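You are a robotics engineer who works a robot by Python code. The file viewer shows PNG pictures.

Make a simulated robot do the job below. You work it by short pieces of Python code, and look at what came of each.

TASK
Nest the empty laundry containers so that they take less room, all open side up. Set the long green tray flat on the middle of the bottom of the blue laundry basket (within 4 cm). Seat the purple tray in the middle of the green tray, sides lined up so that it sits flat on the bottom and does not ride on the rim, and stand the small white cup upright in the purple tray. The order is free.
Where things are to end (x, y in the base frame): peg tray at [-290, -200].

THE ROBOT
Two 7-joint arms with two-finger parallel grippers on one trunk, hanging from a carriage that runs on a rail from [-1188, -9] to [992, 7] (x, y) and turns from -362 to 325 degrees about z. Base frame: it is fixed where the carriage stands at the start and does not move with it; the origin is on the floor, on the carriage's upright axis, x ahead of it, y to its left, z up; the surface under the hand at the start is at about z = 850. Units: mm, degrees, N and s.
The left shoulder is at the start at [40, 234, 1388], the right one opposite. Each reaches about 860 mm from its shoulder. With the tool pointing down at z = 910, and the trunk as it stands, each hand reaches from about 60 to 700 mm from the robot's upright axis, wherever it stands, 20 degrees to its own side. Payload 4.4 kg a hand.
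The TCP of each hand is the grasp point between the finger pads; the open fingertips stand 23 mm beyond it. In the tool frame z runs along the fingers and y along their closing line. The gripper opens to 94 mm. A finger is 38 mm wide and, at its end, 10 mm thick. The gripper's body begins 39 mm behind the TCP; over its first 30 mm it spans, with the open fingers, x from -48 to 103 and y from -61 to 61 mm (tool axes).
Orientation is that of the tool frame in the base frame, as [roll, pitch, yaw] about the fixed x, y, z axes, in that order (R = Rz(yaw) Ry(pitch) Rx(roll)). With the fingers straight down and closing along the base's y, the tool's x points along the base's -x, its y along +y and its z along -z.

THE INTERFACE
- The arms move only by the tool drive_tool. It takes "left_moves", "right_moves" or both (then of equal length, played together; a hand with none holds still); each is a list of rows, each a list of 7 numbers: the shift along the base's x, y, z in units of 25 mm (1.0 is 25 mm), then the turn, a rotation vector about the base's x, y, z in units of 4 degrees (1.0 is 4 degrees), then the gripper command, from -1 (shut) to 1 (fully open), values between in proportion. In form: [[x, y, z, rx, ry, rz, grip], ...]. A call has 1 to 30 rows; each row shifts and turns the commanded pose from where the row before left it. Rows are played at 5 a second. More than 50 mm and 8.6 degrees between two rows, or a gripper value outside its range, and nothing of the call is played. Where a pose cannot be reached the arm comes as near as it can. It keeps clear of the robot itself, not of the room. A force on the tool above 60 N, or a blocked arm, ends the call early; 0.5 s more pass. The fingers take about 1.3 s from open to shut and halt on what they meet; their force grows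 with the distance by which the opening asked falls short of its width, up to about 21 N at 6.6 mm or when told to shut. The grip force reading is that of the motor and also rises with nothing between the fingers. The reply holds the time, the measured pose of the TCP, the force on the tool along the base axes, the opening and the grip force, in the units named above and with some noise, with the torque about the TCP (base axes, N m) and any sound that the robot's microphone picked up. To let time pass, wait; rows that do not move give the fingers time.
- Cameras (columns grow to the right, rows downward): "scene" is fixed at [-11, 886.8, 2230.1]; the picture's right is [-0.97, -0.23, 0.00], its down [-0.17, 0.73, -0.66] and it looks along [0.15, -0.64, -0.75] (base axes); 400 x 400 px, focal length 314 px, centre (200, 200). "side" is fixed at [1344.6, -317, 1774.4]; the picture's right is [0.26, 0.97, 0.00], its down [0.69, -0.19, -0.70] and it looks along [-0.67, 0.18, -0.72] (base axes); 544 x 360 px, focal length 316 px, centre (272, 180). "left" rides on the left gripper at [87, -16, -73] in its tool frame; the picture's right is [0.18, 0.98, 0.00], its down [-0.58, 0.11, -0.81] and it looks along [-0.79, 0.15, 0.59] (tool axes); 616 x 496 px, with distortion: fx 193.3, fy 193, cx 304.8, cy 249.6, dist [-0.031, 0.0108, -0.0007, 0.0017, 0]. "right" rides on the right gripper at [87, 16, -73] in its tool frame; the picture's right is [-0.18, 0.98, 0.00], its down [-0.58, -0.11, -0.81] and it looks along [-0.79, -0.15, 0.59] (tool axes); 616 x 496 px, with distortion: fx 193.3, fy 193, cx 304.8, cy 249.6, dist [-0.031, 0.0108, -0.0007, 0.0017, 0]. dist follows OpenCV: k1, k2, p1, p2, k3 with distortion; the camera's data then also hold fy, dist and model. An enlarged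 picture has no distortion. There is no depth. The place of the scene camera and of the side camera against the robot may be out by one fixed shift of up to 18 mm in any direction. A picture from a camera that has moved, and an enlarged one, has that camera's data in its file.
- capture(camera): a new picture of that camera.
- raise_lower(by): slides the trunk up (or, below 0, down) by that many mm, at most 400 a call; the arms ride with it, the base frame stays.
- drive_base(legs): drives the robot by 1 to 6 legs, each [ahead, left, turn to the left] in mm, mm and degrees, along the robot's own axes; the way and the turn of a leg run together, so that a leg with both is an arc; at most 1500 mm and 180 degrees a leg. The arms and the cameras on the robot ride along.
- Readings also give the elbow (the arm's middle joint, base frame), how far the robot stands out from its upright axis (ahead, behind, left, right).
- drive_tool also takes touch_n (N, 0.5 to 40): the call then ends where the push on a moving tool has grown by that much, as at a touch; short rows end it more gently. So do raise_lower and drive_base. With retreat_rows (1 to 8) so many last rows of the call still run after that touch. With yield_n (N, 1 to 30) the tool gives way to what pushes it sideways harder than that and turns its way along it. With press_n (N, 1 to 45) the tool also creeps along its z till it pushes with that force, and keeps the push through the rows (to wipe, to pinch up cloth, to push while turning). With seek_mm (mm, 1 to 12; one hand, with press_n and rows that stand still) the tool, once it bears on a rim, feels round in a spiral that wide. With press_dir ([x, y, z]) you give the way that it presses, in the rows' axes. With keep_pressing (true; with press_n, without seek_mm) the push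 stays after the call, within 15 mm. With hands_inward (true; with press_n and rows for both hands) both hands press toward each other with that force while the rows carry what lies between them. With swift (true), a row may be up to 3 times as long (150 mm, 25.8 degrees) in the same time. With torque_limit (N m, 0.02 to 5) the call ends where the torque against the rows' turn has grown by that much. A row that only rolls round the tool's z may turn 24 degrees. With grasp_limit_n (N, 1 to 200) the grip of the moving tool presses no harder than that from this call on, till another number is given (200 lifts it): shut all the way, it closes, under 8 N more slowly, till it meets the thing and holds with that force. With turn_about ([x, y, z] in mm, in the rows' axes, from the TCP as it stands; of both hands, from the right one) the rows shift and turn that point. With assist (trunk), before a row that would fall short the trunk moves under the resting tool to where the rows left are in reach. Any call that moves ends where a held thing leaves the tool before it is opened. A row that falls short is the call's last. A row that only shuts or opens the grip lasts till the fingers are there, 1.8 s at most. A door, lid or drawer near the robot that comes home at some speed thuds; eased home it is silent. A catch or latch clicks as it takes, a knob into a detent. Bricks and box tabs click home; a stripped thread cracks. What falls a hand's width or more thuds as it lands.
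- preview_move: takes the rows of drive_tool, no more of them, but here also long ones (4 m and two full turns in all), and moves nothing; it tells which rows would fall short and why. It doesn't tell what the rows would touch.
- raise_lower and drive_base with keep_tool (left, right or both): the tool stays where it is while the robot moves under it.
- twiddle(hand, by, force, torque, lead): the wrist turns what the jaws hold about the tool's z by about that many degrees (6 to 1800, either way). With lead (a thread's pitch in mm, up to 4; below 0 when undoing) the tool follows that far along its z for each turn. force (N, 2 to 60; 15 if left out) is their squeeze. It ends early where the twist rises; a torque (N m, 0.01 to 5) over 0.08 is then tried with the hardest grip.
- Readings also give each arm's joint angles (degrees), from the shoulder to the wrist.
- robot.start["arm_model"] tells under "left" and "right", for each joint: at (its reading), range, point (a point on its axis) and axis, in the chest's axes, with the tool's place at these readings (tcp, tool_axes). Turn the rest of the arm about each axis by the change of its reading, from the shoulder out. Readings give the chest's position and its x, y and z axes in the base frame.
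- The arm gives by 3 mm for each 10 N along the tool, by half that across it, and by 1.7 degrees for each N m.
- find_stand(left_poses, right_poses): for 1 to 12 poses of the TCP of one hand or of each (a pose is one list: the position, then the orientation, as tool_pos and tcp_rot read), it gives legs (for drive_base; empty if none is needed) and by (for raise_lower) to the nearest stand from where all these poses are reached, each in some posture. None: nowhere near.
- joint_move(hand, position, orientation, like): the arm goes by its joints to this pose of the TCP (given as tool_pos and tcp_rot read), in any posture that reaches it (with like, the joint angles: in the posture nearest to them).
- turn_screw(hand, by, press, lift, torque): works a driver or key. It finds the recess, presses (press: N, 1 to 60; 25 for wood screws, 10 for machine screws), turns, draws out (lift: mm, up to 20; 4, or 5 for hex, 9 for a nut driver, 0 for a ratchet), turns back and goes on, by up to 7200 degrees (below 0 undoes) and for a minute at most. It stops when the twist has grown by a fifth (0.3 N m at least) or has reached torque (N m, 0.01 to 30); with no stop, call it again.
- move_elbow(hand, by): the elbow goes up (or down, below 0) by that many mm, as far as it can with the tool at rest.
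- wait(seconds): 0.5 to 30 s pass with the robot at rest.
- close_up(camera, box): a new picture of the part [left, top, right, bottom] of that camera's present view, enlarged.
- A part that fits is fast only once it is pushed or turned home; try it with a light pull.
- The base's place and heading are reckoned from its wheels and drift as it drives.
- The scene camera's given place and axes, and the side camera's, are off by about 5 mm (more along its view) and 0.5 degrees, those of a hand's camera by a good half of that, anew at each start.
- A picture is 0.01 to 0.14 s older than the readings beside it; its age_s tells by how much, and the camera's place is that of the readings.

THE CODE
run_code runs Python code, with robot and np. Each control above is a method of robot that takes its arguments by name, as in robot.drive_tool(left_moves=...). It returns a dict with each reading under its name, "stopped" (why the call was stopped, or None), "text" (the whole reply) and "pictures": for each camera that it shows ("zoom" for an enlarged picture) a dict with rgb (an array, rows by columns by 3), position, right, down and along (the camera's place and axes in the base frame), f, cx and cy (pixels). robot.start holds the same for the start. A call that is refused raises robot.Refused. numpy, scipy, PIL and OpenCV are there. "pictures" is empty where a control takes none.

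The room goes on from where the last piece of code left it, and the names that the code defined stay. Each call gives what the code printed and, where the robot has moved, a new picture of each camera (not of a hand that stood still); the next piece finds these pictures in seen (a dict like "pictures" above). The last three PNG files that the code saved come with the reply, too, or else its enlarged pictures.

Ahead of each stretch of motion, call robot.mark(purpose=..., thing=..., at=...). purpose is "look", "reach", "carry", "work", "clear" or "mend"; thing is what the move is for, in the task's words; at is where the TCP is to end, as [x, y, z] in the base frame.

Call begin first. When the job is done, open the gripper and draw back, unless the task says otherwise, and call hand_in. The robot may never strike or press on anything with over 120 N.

Request:
begin()

```text
The code runs in /workdir/runs/start0.
clock: 0.0
left_tool_pos: [448.3, 0.2, 1127.8]
left_tcp_rot: [180.0, 0.0, -180.0]
left_ft_force: [0.2, 0.7, -1.0]
left_wrist_torque: [-0.03, -0.01, -0.01]
left_finger_gap: 93.9
left_gripper_force: 0.1
left_joint angles: [51.2, 11.7, -59.7, 104.1, 54.5, -115.2, 73.8]
left_elbow: [339.9, 283.3, 1166.2]
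right_tool_pos: [436.9, -416.6, 1118.3]
right_tcp_rot: [-180.0, 0.0, 180.0]
right_ft_force: [0.0, 0.1, 0.1]
right_wrist_torque: [0.0, 0.03, 0.0]
right_finger_gap: 93.9
right_gripper_force: 0.1
right_joint angles: [18.3, 48.6, -8.2, 111.2, 55.7, -114.9, 23.3]
right_elbow: [149.6, -512.6, 1158.1]
trunk travel left (down, up): [-525.0, 245.0]
robot x, y, heading: [-0.8, -3.7, -0.0]
stands out: [497.0, 94.0, 352.0, 594.0]
chest position: [-0.4, 0.7, 1387.6]
chest axes: [[1.0, 0.0, 0.0], [0.0, 1.0, 0.0], [0.0, 0.0, 1.0]]
at 0 s; pictures: scene, right, left, side
```

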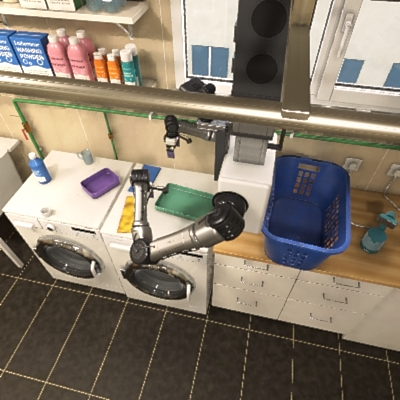

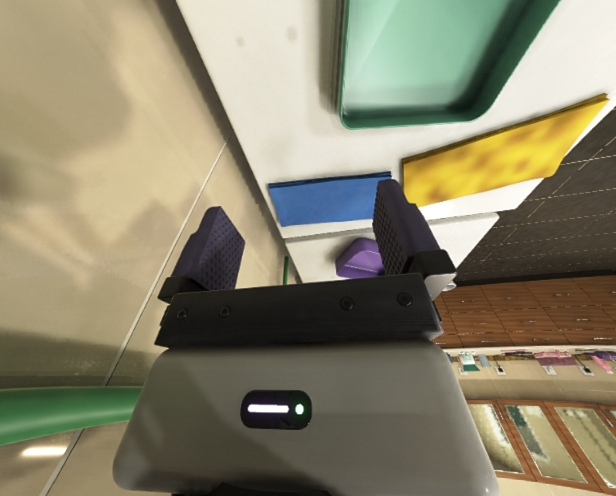

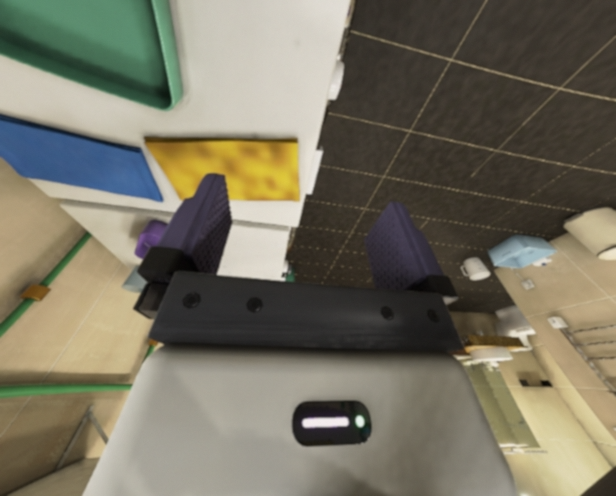

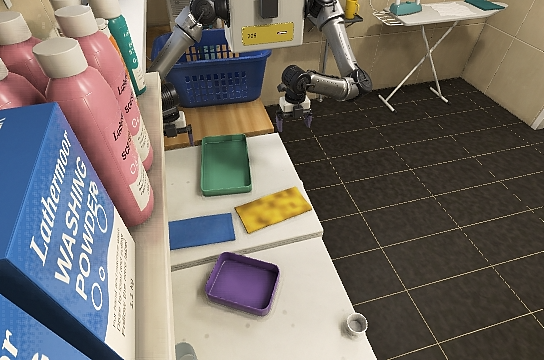

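```python
import json
print({k:(v if k not in('pictures','text') else None) for k,v in robot.start.items()})
for n,p in robot.start['pictures'].items():
    print(n,{k:v for k,v in p.items() if k!='rgb'})
from PIL import Image
def zoom(cam,box,name):
    r=robot.close_up(camera=cam,box=box)
    p=r['pictures']['zoom']
    Image.fromarray(p['rgb']).save(name+'.png')
    print(name,p['rgb'].shape,{k:v for k,v in p.items() if k!='rgb'})
    return p
z1=zoom('scene',[250,140,370,280],'z1')
z2=zoom('scene',[10,130,130,250],'z2')
z3=zoom('scene',[110,140,250,280],'z3')
```

```text
{'stopped': None, 'text': None, 'clock': 0.0, 'left_tool_pos': [448.3, 0.2, 1127.8], 'left_tcp_rot': [180.0, 0.0, -180.0], 'left_ft_force': [0.2, 0.7, -1.0], 'left_wrist_torque': [-0.03, -0.01, -0.01], 'left_finger_gap': 93.9, 'left_gripper_force': 0.1, 'left_joint angles': [51.2, 11.7, -59.7, 104.1, 54.5, -115.2, 73.8], 'left_elbow': [339.9, 283.3, 1166.2], 'right_tool_pos': [436.9, -416.6, 1118.3], 'right_tcp_rot': [-180.0, 0.0, 180.0], 'right_ft_force': [0.0, 0.1, 0.1], 'right_wrist_torque': [0.0, 0.03, 0.0], 'right_finger_gap': 93.9, 'right_gripper_force': 0.1, 'right_joint angles': [18.3, 48.6, -8.2, 111.2, 55.7, -114.9, 23.3], 'right_elbow': [149.6, -512.6, 1158.1], 'trunk travel left (down, up)': [-525.0, 245.0], 'robot x, y, heading': [-0.8, -3.7, -0.0], 'stands out': [497.0, 94.0, 352.0, 594.0], 'chest position': [-0.4, 0.7, 1387.6], 'chest axes': [[1.0, 0.0, 0.0], [0.0, 1.0, 0.0], [0.0, 0.0, 1.0]], 'pictures': None, 'arm_model': {'left': {'at': [51.18, 11.66, -59.67, 104.11, 54.45, -115.17, 73.79], 'range': [[-66.0, 170.0], [-23.0, 147.0], [-147.0, 147.0], [2.0, 144.0], [-164.0, 164.0], [-115.0, 115.0], [-172.0, 172.0]], 'point': [[40.0, 161.4, 0.0], [40.0, 234.4, 0.0], [125.7, 257.1, -69.0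], [339.9, 283.6, -221.0], [392.8, 192.7, -193.2], [448.8, 0.4, -99.1], [448.8, 0.4, -154.1]], 'axis': [[0.0, -1.0, 0.0], [0.6269, 0.0, 0.7791], [-0.763, -0.2021, 0.614], [-0.4616, -0.4946, -0.7364], [-0.2527, 0.8691, -0.4252], [-0.9602, -0.2792, 0.0], [0.0, -0.0001, 1.0]], 'slides': [False, False, False, False, False, False, False], 'tcp': [448.8, 0.4, -261.1], 'tool_axes': [[-1.0, 0.0, 0.0], [0.0, 1.0, 0.0001], [0.0, 0.0001, -1.0]]}, 'right': {'at': [18.28, 48.56, -8.19, 111.16, 55.72, -114.95, 23.3], 'range': [[-66.0, 170.0], [-23.0, 147.0], [-147.0, 147.0], [2.0, 144.0], [-164.0, 164.0], [-115.0, 115.0], [-172.0, 172.0]], 'point': [[40.0, -161.4, 0.0], [40.0, -234.3, 0.0], [63.3, -318.6, -70.6], [148.2, -512.1, -228.8], [252.0, -495.6, -200.9], [436.3, -416.2, -107.5], [436.3, -416.2, -162.5]], 'axis': [[0.0, -1.0, 0.0], [-0.9496, 0.0, -0.3136], [0.2076, -0.7496, -0.6285], [-0.0973, -0.6551, 0.7492], [0.8328, 0.3586, 0.4218], [0.3955, -0.9185, 0.0], [0.0, 0.0, -1.0]], 'slides': [False, False, False, False, False, False, False], 'tcp': [436.3, -416.2, -269.5], 'tool_axes': [[-1.0, 0.0001, 0.0], [0.0001, 1.0, 0.0], [0.0, 0.0, -1.0]]}}}
scene {'position': array([ -11. ,  886.8, 2230.1]), 'right': array([-0.9735, -0.2289,  0.    ]), 'down': array([-0.1715,  0.7293, -0.6624]), 'along': array([ 0.1516, -0.6448, -0.7492]), 'f': 314.0, 'cx': 200.0, 'cy': 200.0, 'age_s': 0.083}
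right {'position': array([ 347.6, -399.3, 1192.2]), 'right': array([0.1836, 0.983 , 0.0025]), 'down': array([ 0.5811, -0.1105,  0.8063]), 'along': array([ 0.7928, -0.1466, -0.5915]), 'f': 193.3, 'cx': 304.8, 'cy': 249.6, 'fy': 193.0, 'dist': array([-0.031 ,  0.0108, -0.0007,  0.0017,  0.    ]), 'model': 'radial', 'age_s': 0.094}
left {'position': array([ 360.5,  -16.9, 1199.7]), 'right': array([-1.842e-01,  9.829e-01,  5.000e-04]), 'down': array([0.5811, 0.1086, 0.8065]), 'along': array([ 0.7927,  0.1488, -0.5912]), 'f': 193.3, 'cx': 304.8, 'cy': 249.6, 'fy': 193.0, 'dist': array([-0.031 ,  0.0108, -0.0007,  0.0017,  0.    ]), 'model': 'radial', 'age_s': 0.101}
side {'position': array([1344.6, -317. , 1774.4]), 'right': array([0.2619, 0.9651, 0.    ]), 'down': array([ 0.6908, -0.1875, -0.6983]), 'along': array([-0.674 ,  0.1829, -0.7158]), 'f': 316.1, 'cx': 272.0, 'cy': 180.0, 'age_s': 0.077}
z1 (400, 400, 3) {'position': array([ -11. ,  886.8, 2230.1]), 'right': array([-0.9735, -0.2289,  0.    ]), 'down': array([-0.1715,  0.7293, -0.6624]), 'along': array([ 0.1516, -0.6448, -0.7492]), 'f': 897.1, 'cx': -114.3, 'cy': 171.4, 'age_s': 0.083}
z2 (400, 400, 3) {'position': array([ -11. ,  886.8, 2230.1]), 'right': array([-0.9735, -0.2289,  0.    ]), 'down': array([-0.1715,  0.7293, -0.6624]), 'along': array([ 0.1516, -0.6448, -0.7492]), 'f': 1046.7, 'cx': 633.3, 'cy': 233.3, 'age_s': 0.083}
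z3 (400, 400, 3) {'position': array([ -11. ,  886.8, 2230.1]), 'right': array([-0.9735, -0.2289,  0.    ]), 'down': array([-0.1715,  0.7293, -0.6624]), 'along': array([ 0.1516, -0.6448, -0.7492]), 'f': 897.1, 'cx': 257.1, 'cy': 171.4, 'age_s': 0.083}
at 0 s; pictures: z1.png, z2.png, z3.png
```

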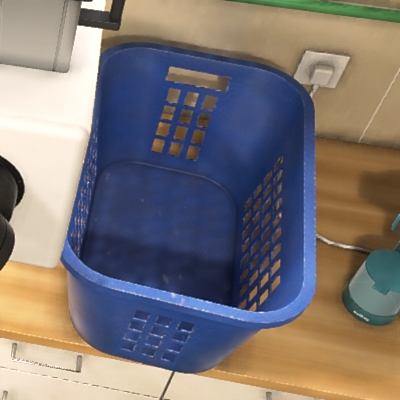

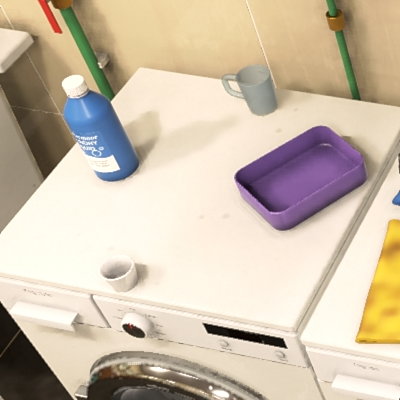

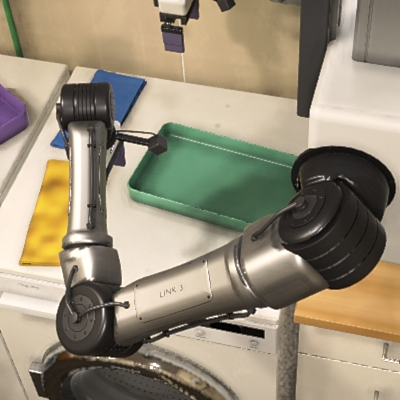

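```python
s1=zoom('side',[140,10,290,160],'s1')
s2=zoom('side',[180,115,280,215],'s2')
s3=zoom('side',[195,235,385,355],'s3')
```

```text
s1 (360, 544, 3) {'position': array([1344.6, -317. , 1774.4]), 'right': array([0.2619, 0.9651, 0.    ]), 'down': array([ 0.6908, -0.1875, -0.6983]), 'along': array([-0.674 ,  0.1829, -0.7158]), 'f': 758.5, 'cx': 408.8, 'cy': 408.0, 'age_s': 0.077}
s2 (360, 544, 3) {'position': array([1344.6, -317. , 1774.4]), 'right': array([0.2619, 0.9651, 0.    ]), 'down': array([ 0.6908, -0.1875, -0.6983]), 'along': array([-0.674 ,  0.1829, -0.7158]), 'f': 1137.8, 'cx': 423.2, 'cy': 234.0, 'age_s': 0.077}
s3 (360, 544, 3) {'position': array([1344.6, -317. , 1774.4]), 'right': array([0.2619, 0.9651, 0.    ]), 'down': array([ 0.6908, -0.1875, -0.6983]), 'along': array([-0.674 ,  0.1829, -0.7158]), 'f': 904.9, 'cx': 220.5, 'cy': -149.3, 'age_s': 0.077}
at 0 s; pictures: s1.png, s2.png, s3.png
```

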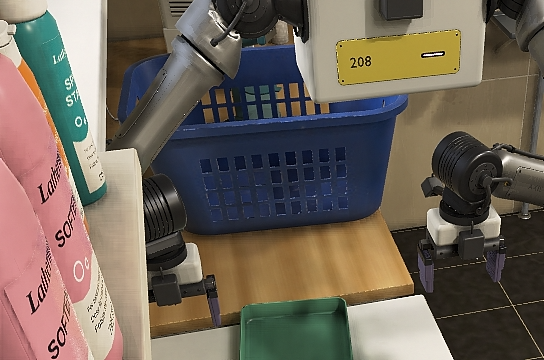

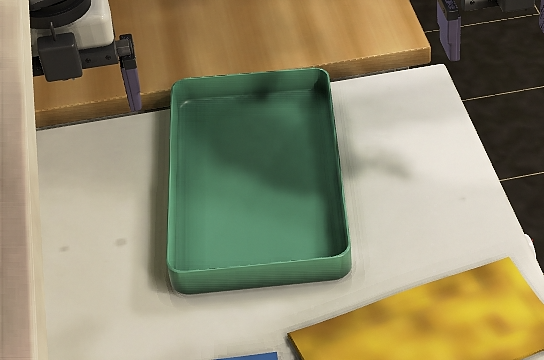

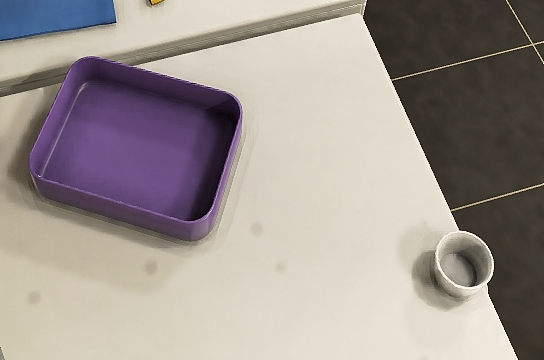

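```python
import cv2
from PIL import ImageDraw
from scipy.spatial.transform import Rotation as Rot
np.set_printoptions(precision=1,suppress=True,linewidth=150)
def ray(p,u,v):
    if 'dist' in p and p.get('dist') is not None:
        K=np.array([[p['f'],0,p['cx']],[0,p.get('fy',p['f']),p['cy']],[0,0,1]])
        x,y=cv2.undistortPoints(np.array([[[u,v]]],float),K,np.array(p['dist'],float))[0,0]
    else:
        x=(u-p['cx'])/p['f']; y=(v-p['cy'])/p.get('fy',p['f'])
    d=np.array(p['right'])*x+np.array(p['down'])*y+np.array(p['along'])
    return np.array(p['position'],float),d/np.linalg.norm(d)
def onz(p,u,v,z):
    o,d=ray(p,u,v); return o+d*(z-o[2])/d[2]
def proj(p,X):
    X=np.atleast_2d(np.array(X,float))-np.array(p['position'])
    c=np.stack([X@np.array(p['right']),X@np.array(p['down']),X@np.array(p['along'])],1)
    x=c[:,0]/c[:,2]; y=c[:,1]/c[:,2]
    if p.get('dist') is not None:
        k1,k2,p1,p2,k3=p['dist']; r2=x*x+y*y; s=1+k1*r2+k2*r2*r2+k3*r2**3
        x,y=x*s+2*p1*x*y+p2*(r2+2*x*x), y*s+p1*(r2+2*y*y)+2*p2*x*y
    return np.stack([x*p['f']+p['cx'],y*p.get('fy',p['f'])+p['cy']],1)
def tri(*obs):
    A=np.zeros((3,3));b=np.zeros(3);rs=[]
    for p,u,v in obs:
        o,d=ray(p,u,v);M=np.eye(3)-np.outer(d,d);A+=M;b+=M@o;rs.append((o,M))
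    X=np.linalg.solve(A,b)
    return X,[round(float(np.linalg.norm(M@(X-o))),1) for o,M in rs]
def show(p,name,box=None,k=3,pts=None,lines=None,grid=20):
    im=Image.fromarray(p['rgb'])
    if box is None: box=[0,0,im.width,im.height]
    im=im.crop(box).resize((int((box[2]-box[0])*k),int((box[3]-box[1])*k)),Image.BICUBIC)
    d=ImageDraw.Draw(im)
    T=lambda q:((q[0]+.5-box[0])*k,(q[1]+.5-box[1])*k)
    if grid:
        for u in range(-(-box[0]//grid)*grid,box[2],grid):
            x=T((u,0))[0]; d.line([x,0,x,6],fill='red'); d.text((x+2,6),str(u),fill='red')
        for v in range(-(-box[1]//grid)*grid,box[3],grid):
            y=T((0,v))[1]; d.line([0,y,6,y],fill='red'); d.text((8,y-4),str(v),fill='red')
    for L in (lines or []):
        q=[T(a) for a in proj(p,L)]; d.line(q,fill=(255,255,0),width=1)
    if pts is not None:
        for a in proj(p,pts):
            x,y=T(a); d.ellipse([x-2,y-2,x+2,y+2],outline='red')
    im.save(name+'.png')
P0=robot.start['pictures']
# rough
print('cup',tri((z2,118,268),(s3,464,259)))
print('purple',tri((z2,236,178),(s3,36,177)), tri((z2,236,178),(s3,205,221)))
for q in [(236,177),(280,214),(366,161),(323,126)]: print(onz(z2,*q,890))
for q in [(78,57),(240,97),(207,222),(27,172)]: print(onz(s3,*q,890))
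for q in [(173,80),(329,68),(351,256),(168,273)]: print(onz(s2,*q,890))
for q in [(165,122),(128,190)]: print(onz(z3,*q,890))
show(P0['right'],'a',[300,0,616,160],3)
show(P0['left'],'b',[0,0,316,160],3)
```

```text
cup (array([1089. ,   -5.3,  874.3]), [1.2, 1.2])
purple (array([ 961.7, -321.5,  890.4]), [83.4, 83.4]) (array([ 990.8, -238.1,  881.5]), [1.4, 1.4])
[ 985.  -234.6  890. ]
[ 867.9 -169.6  890. ]
[ 774.  -326.2  890. ]
[ 889.4 -395.1  890. ]
[ 780.9 -329.   890. ]
[ 875.7 -168.   890. ]
[ 996.6 -236.2  890. ]
[ 899.8 -399.6  890. ]
[ 170.1 -322.6  890. ]
[ 197.2 -129.2  890. ]
[ 523.3 -173.9  890. ]
[ 496.9 -364.8  890. ]
[ 479.7 -356.9  890. ]
[ 495.1 -161.4  890. ]
at 0 s; pictures: a.png, b.png
```

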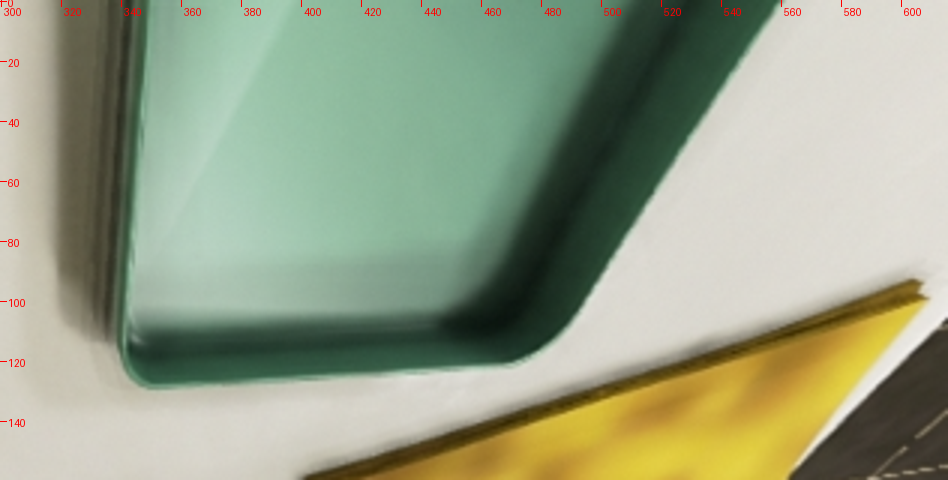

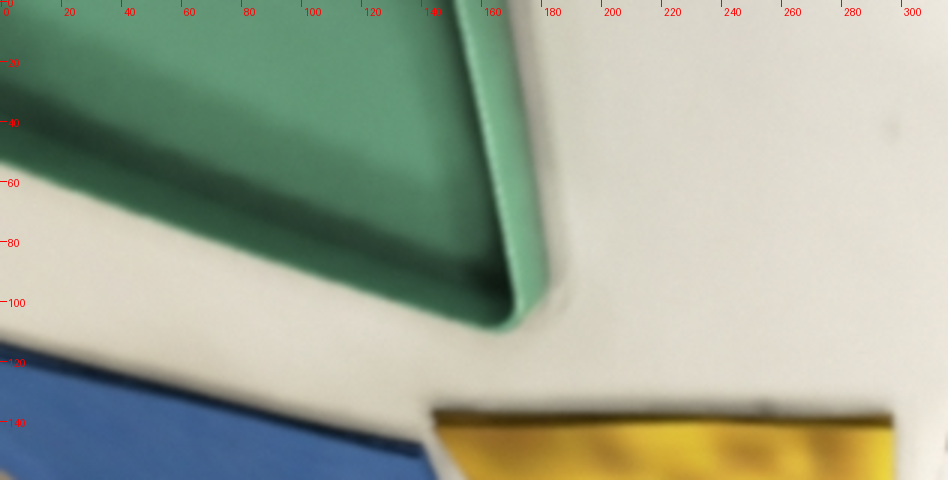

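```python
show(z1,'a',k=2.5)
show(s1,'b',[100,20,440,260],k=3)
show(s2,'c',[140,50,380,310],k=3.5)
```

```text
at 0 s; pictures: a.png, b.png, c.png
```

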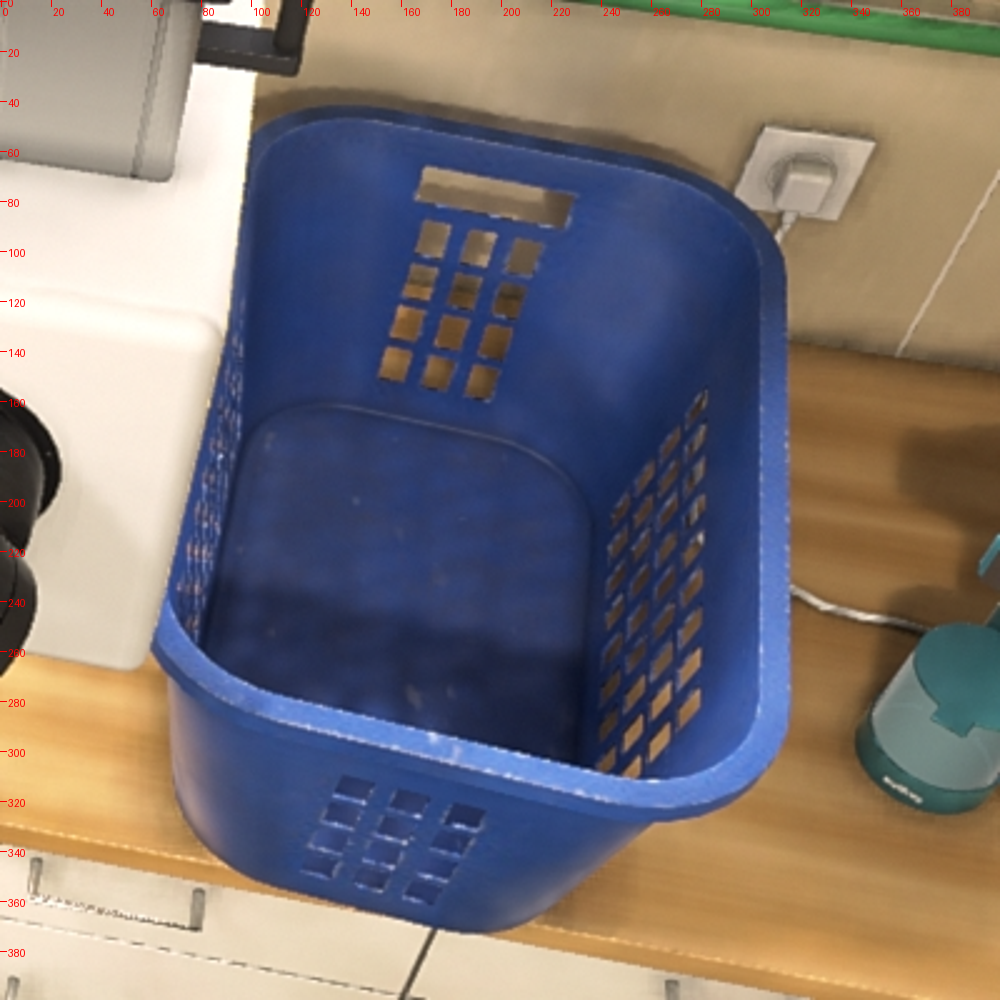

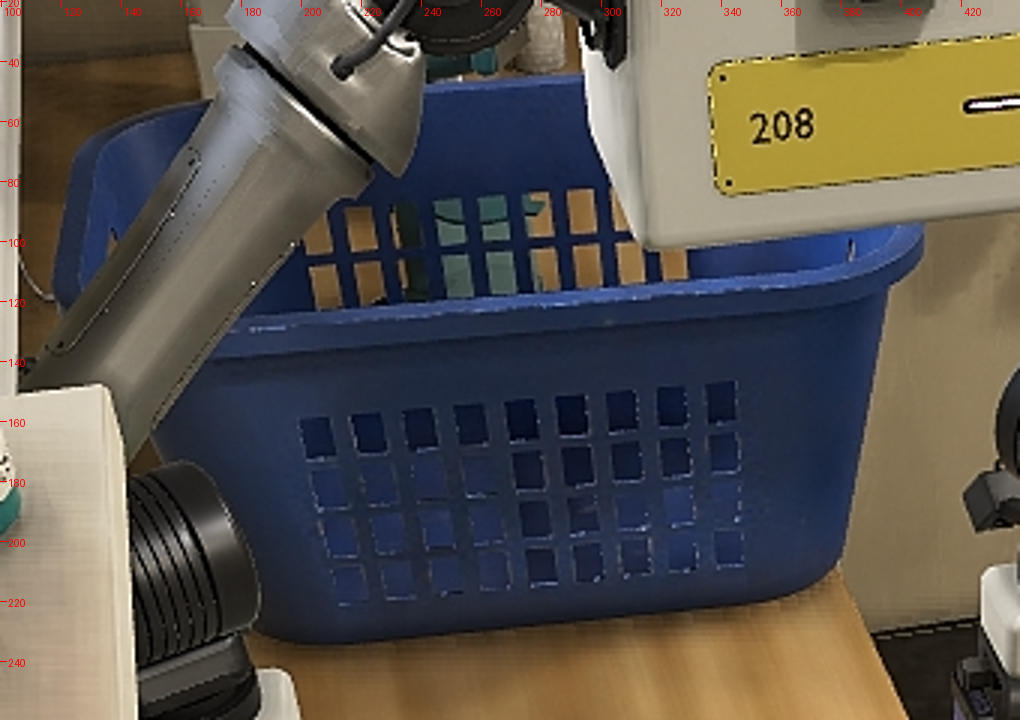

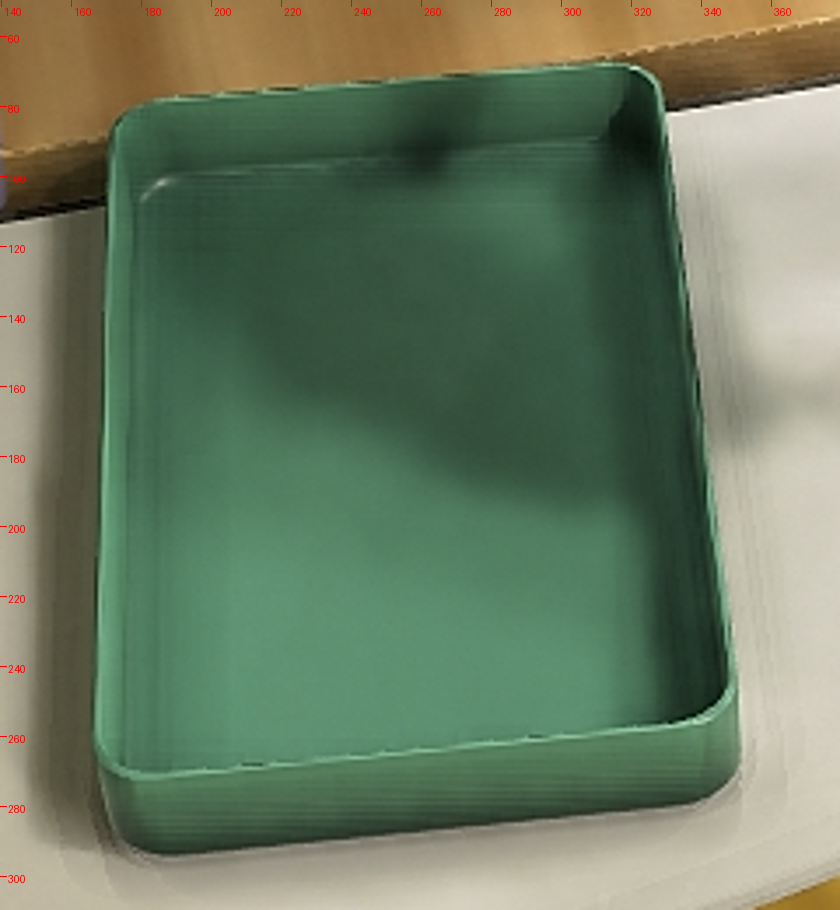

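```python
from scipy.optimize import least_squares
def rr(cx,cy,yaw,L,W,r,z,n=8):
    P=[]
    for (sx,sy,a0) in [(1,1,0),(-1,1,90),(-1,-1,180),(1,-1,270)]:
        for a in np.radians(np.linspace(a0,a0+90,n)):
            P.append([sx*(L/2-r)+r*np.cos(a),sy*(W/2-r)+r*np.sin(a)])
    P.append(P[0]);P=np.array(P)
    Q=[]
    for a,b in zip(P[:-1],P[1:]):
        m=max(1,int(np.linalg.norm(b-a)/15))
        for t in np.arange(m)/m:Q.append(a+(b-a)*t)
    Q.append(Q[0]);P=np.array(Q)
    c,s=np.cos(np.radians(yaw)),np.sin(np.radians(yaw))
    return np.stack([cx+c*P[:,0]-s*P[:,1],cy+s*P[:,0]+c*P[:,1],np.full(len(P),z)],1)
def sdf(X,cx,cy,yaw,L,W,r):
    c,s=np.cos(np.radians(yaw)),np.sin(np.radians(yaw))
    x=c*(X[0]-cx)+s*(X[1]-cy); y=-s*(X[0]-cx)+c*(X[1]-cy)
    q=np.abs([x,y])-np.array([L/2-r,W/2-r])
    return np.linalg.norm(np.maximum(q,0))+min(max(q),0)-r
def cv(box0,k,pts): return [(box0[0]+x/k,box0[1]+y/k) for x,y in pts]
def fitrr(obs,x0,fix={}):
    names=['cx','cy','yaw','L','W','r','z']
    free=[i for i,n in enumerate(names) if n not in fix]
    def full(v):
        a=np.array(x0,float)
        for i,n in enumerate(names):
            if n in fix:a[i]=fix[n]
        a[free]=v;return a
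    def res(v):
        a=full(v);return [sdf(onz(p,u,w,a[6]),*a[:6]) for p,pts in obs for u,w in pts]
    r=least_squares(res,np.array(x0,float)[free])
    return full(r.x),r.fun
g_s2=cv((140,50),3.5,[(110,130),(150,100),(370,80),(620,62),(658,85),(700,385),(738,680),(700,720),(420,752),(140,778),(97,740),(102,450)])
g_r=cv((300,0),3,[(134,10),(120,340),(150,388),(330,378),(510,363),(575,322),(775,8)])
g_l=cv((0,0),3,[(3,164),(250,254),(490,330),(520,305),(465,10)])
G,res=fitrr([(s2,g_s2),(P0['right'],g_r),(P0['left'],g_l)],[340,-250,-8,330,195,20,890]);print(G,res)
G1,res=fitrr([(s2,g_s2)],[340,-250,-8,330,195,20,890],{'z':G[6]});print(G1,res)
b_z1=cv((0,0),2.5,[(255,135),(340,105),(500,125),(660,158),(760,215),(787,280),(789,500),(789,700),(760,775),(660,810),(450,764),(240,708),(157,635)])
b_s1=cv((100,20),3,[(75,160),(130,118),(210,100),(500,83),(580,76),(55,290),(260,333),(540,310),(800,285),(890,260),(922,228)])
B,res=fitrr([(z1,b_z1),(s1,b_s1)],[-290,-200,90,550,380,80,1150]);print(B,res)
show(z1,'a',k=2.5,lines=[rr(*B)])
show(z2,'b',[200,100,400,260],k=5)
show(s3,'c',[0,40,280,260],k=3.5)
```

```text
[ 328.6 -249.2   -7.5  332.4  199.    17.7  877.2] [ -2.   -0.5   0.6   0.    0.6   2.2   3.2   4.1   4.9   4.4  -3.3  -2.8   6.6   2.1   0.4  -0.1  -1.    8.6   6.5  -1.5  -4.9  -6.3 -11.4 -10.5]
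[ 331.1 -247.3   -7.1  338.1  198.4   21.3  877.2] [ 0.   0.4 -0.  -0.4  0.1  0.2 -0.  -0.  -0.1  0.2 -0.2 -0. ]
[-279.1 -204.8   85.9  581.1  390.2   99.5 1113. ] [ -0.5   5.   13.   11.1   8.    2.7   3.1   2.3  -0.5  -2.4  -3.   -3.5  -4.5 -15.   -7.    2.4  -5.9  -3.6 -15.1  -0.1   1.7  -1.3   4.3   8.9]
at 0 s; pictures: a.png, b.png, c.png
```

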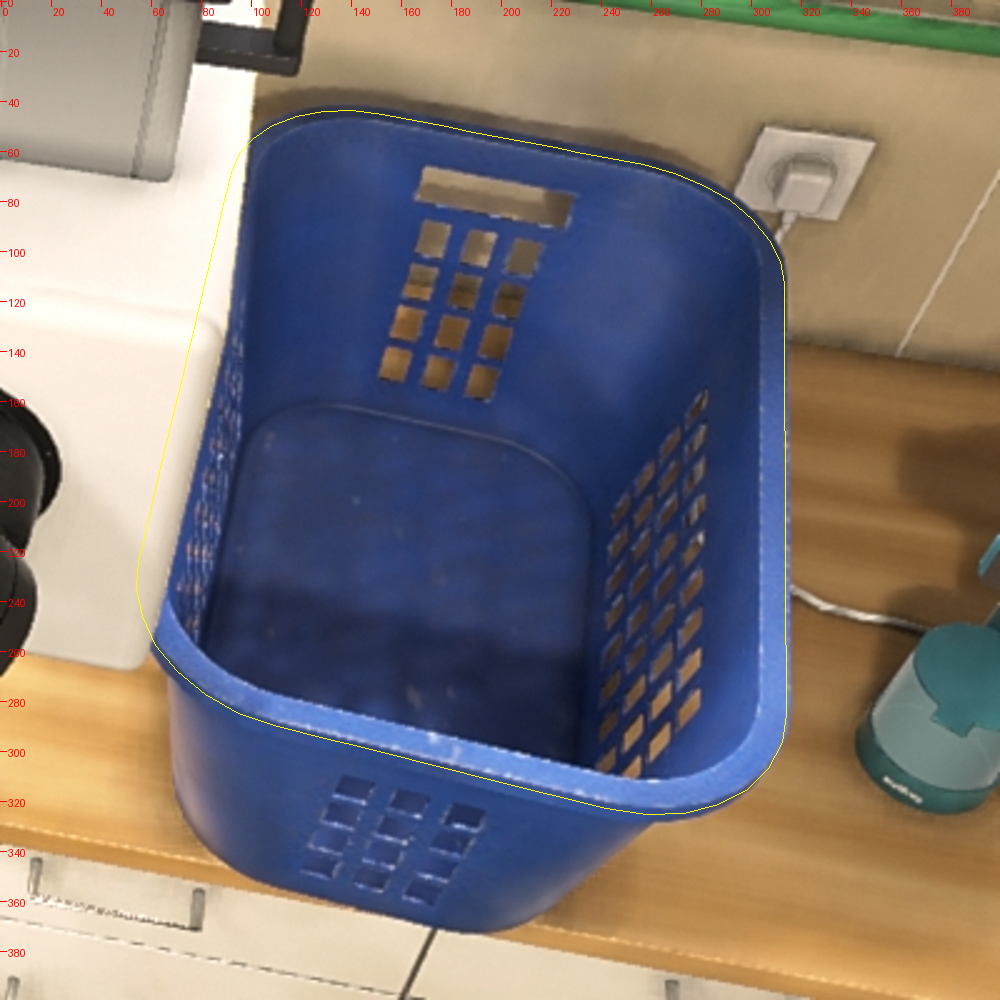

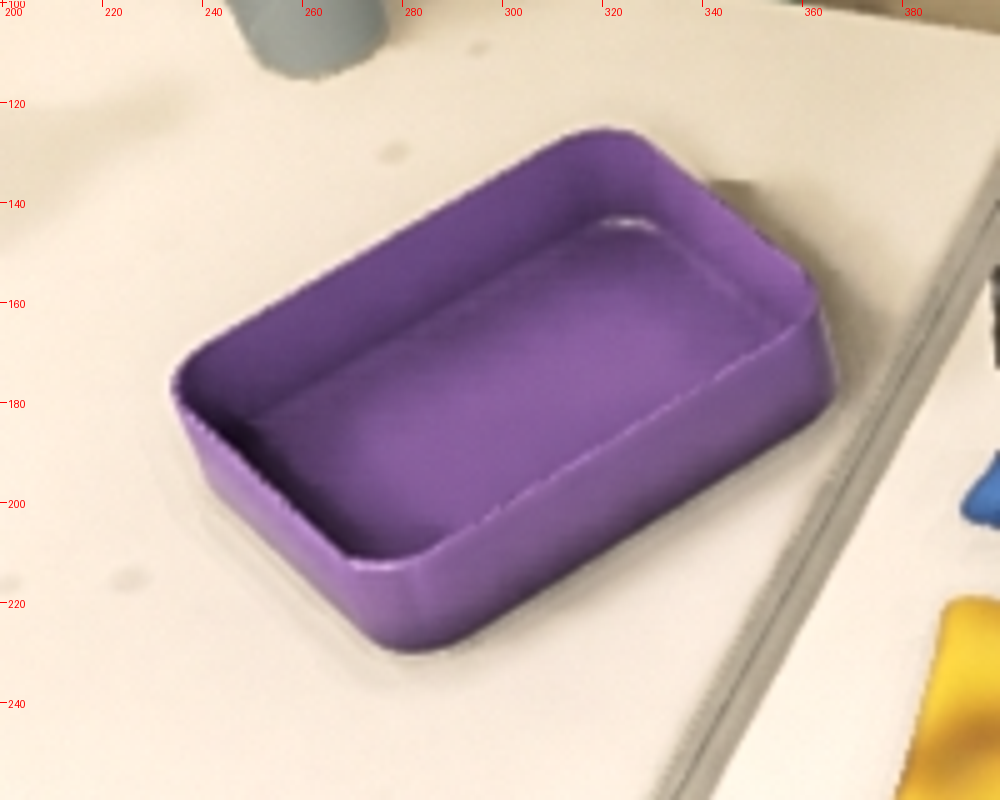

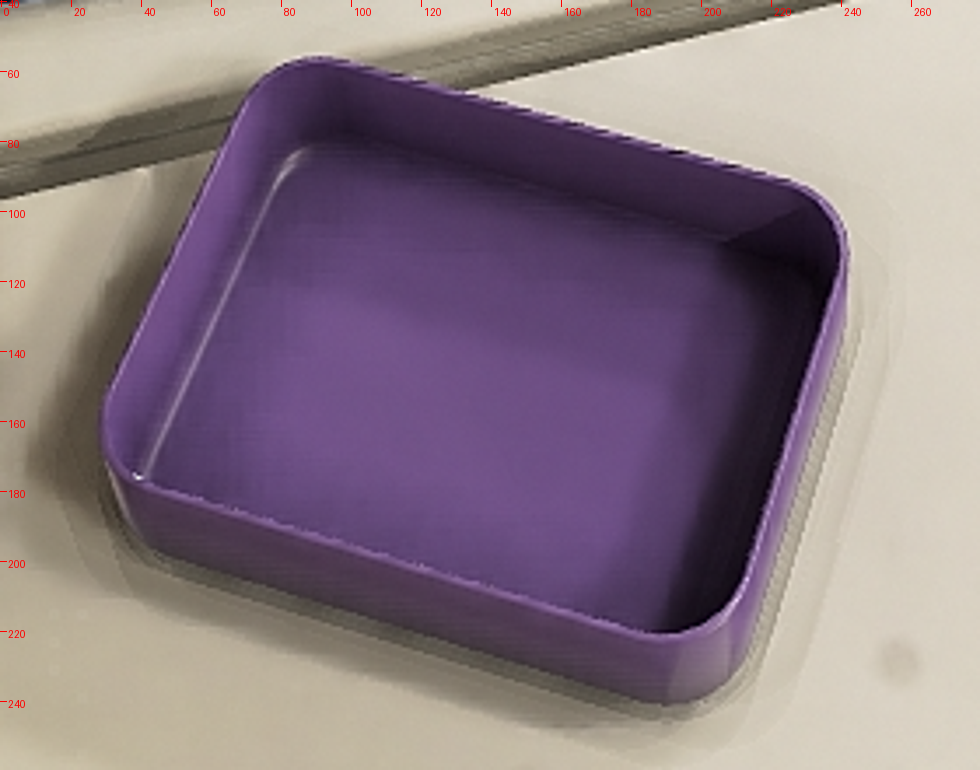

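```python
show(z3,'a',k=2.5)
s4=zoom('side',[160,150,340,270],'s4')
show(s4,'b',k=2)
s5=zoom('side',[155,70,320,180],'s5')
show(s5,'c',k=2)
import os
os.remove('s4.png');os.remove('s5.png')
```

```text
s4 (360, 544, 3) {'position': array([1344.6, -317. , 1774.4]), 'right': array([0.3, 1. , 0. ]), 'down': array([ 0.7, -0.2, -0.7]), 'along': array([-0.7,  0.2, -0.7]), 'f': 948.2, 'cx': 338.0, 'cy': 90.0, 'age_s': 0.077}
s5 (360, 544, 3) {'position': array([1344.6, -317. , 1774.4]), 'right': array([0.3, 1. , 0. ]), 'down': array([ 0.7, -0.2, -0.7]), 'along': array([-0.7,  0.2, -0.7]), 'f': 1034.4, 'cx': 384.9, 'cy': 360.0, 'age_s': 0.077}
at 0 s; pictures: a.png, b.png, c.png
```

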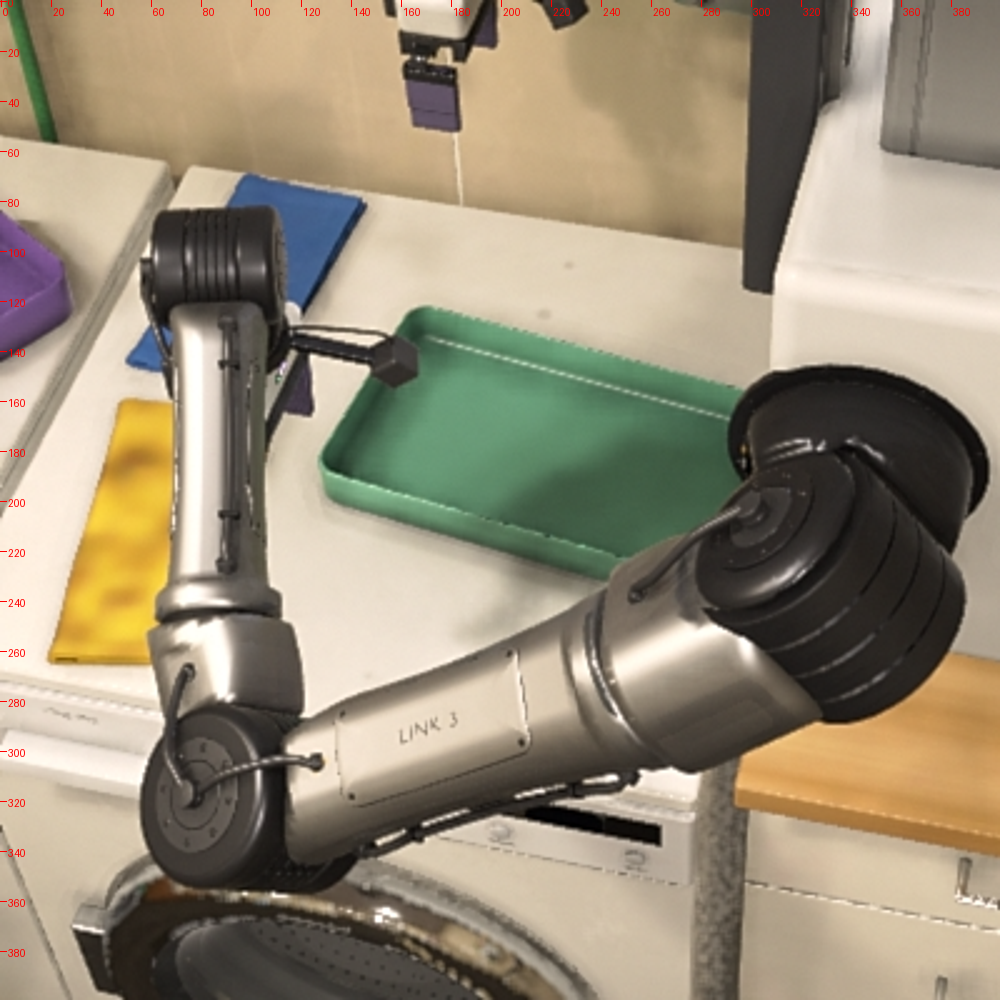

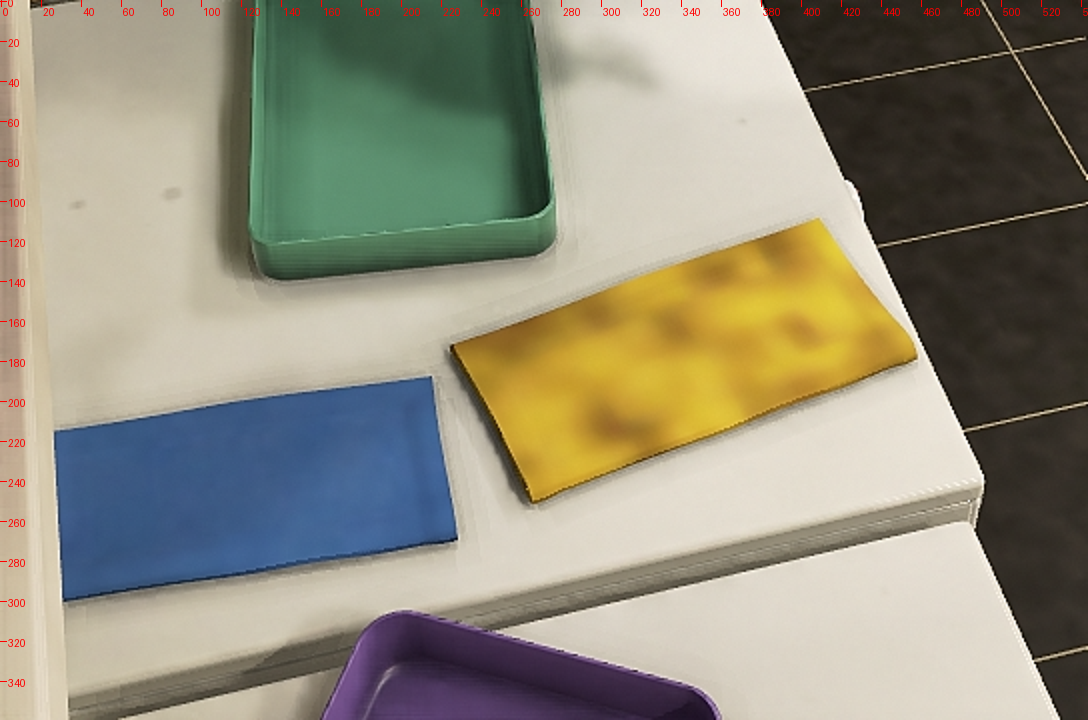

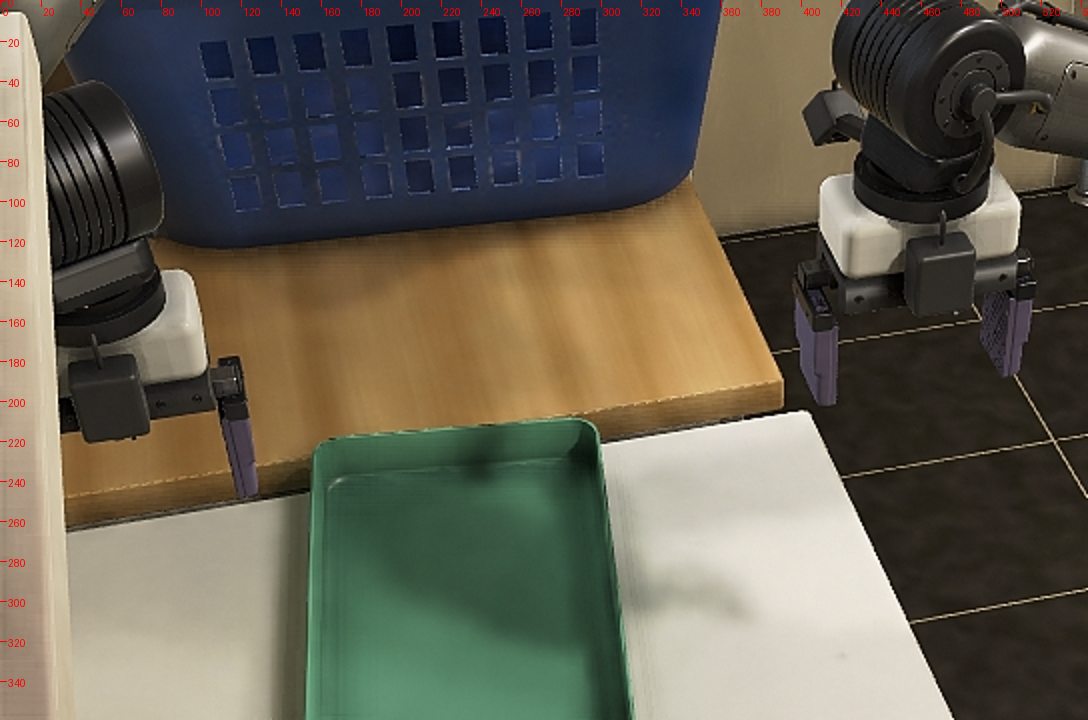

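```python
show(P0['right'],'a',[190,60,616,320],2.5)
show(P0['left'],'b',[0,60,460,320],2.5)
z4=zoom('scene',[120,20,320,220],'z4')
show(z4,'z4',k=2.5)
```

```text
z4 (400, 400, 3) {'position': array([ -11. ,  886.8, 2230.1]), 'right': array([-1. , -0.2,  0. ]), 'down': array([-0.2,  0.7, -0.7]), 'along': array([ 0.2, -0.6, -0.7]), 'f': 628.0, 'cx': 160.0, 'cy': 360.0, 'age_s': 0.083}
at 0 s; pictures: a.png, b.png, z4.png
```

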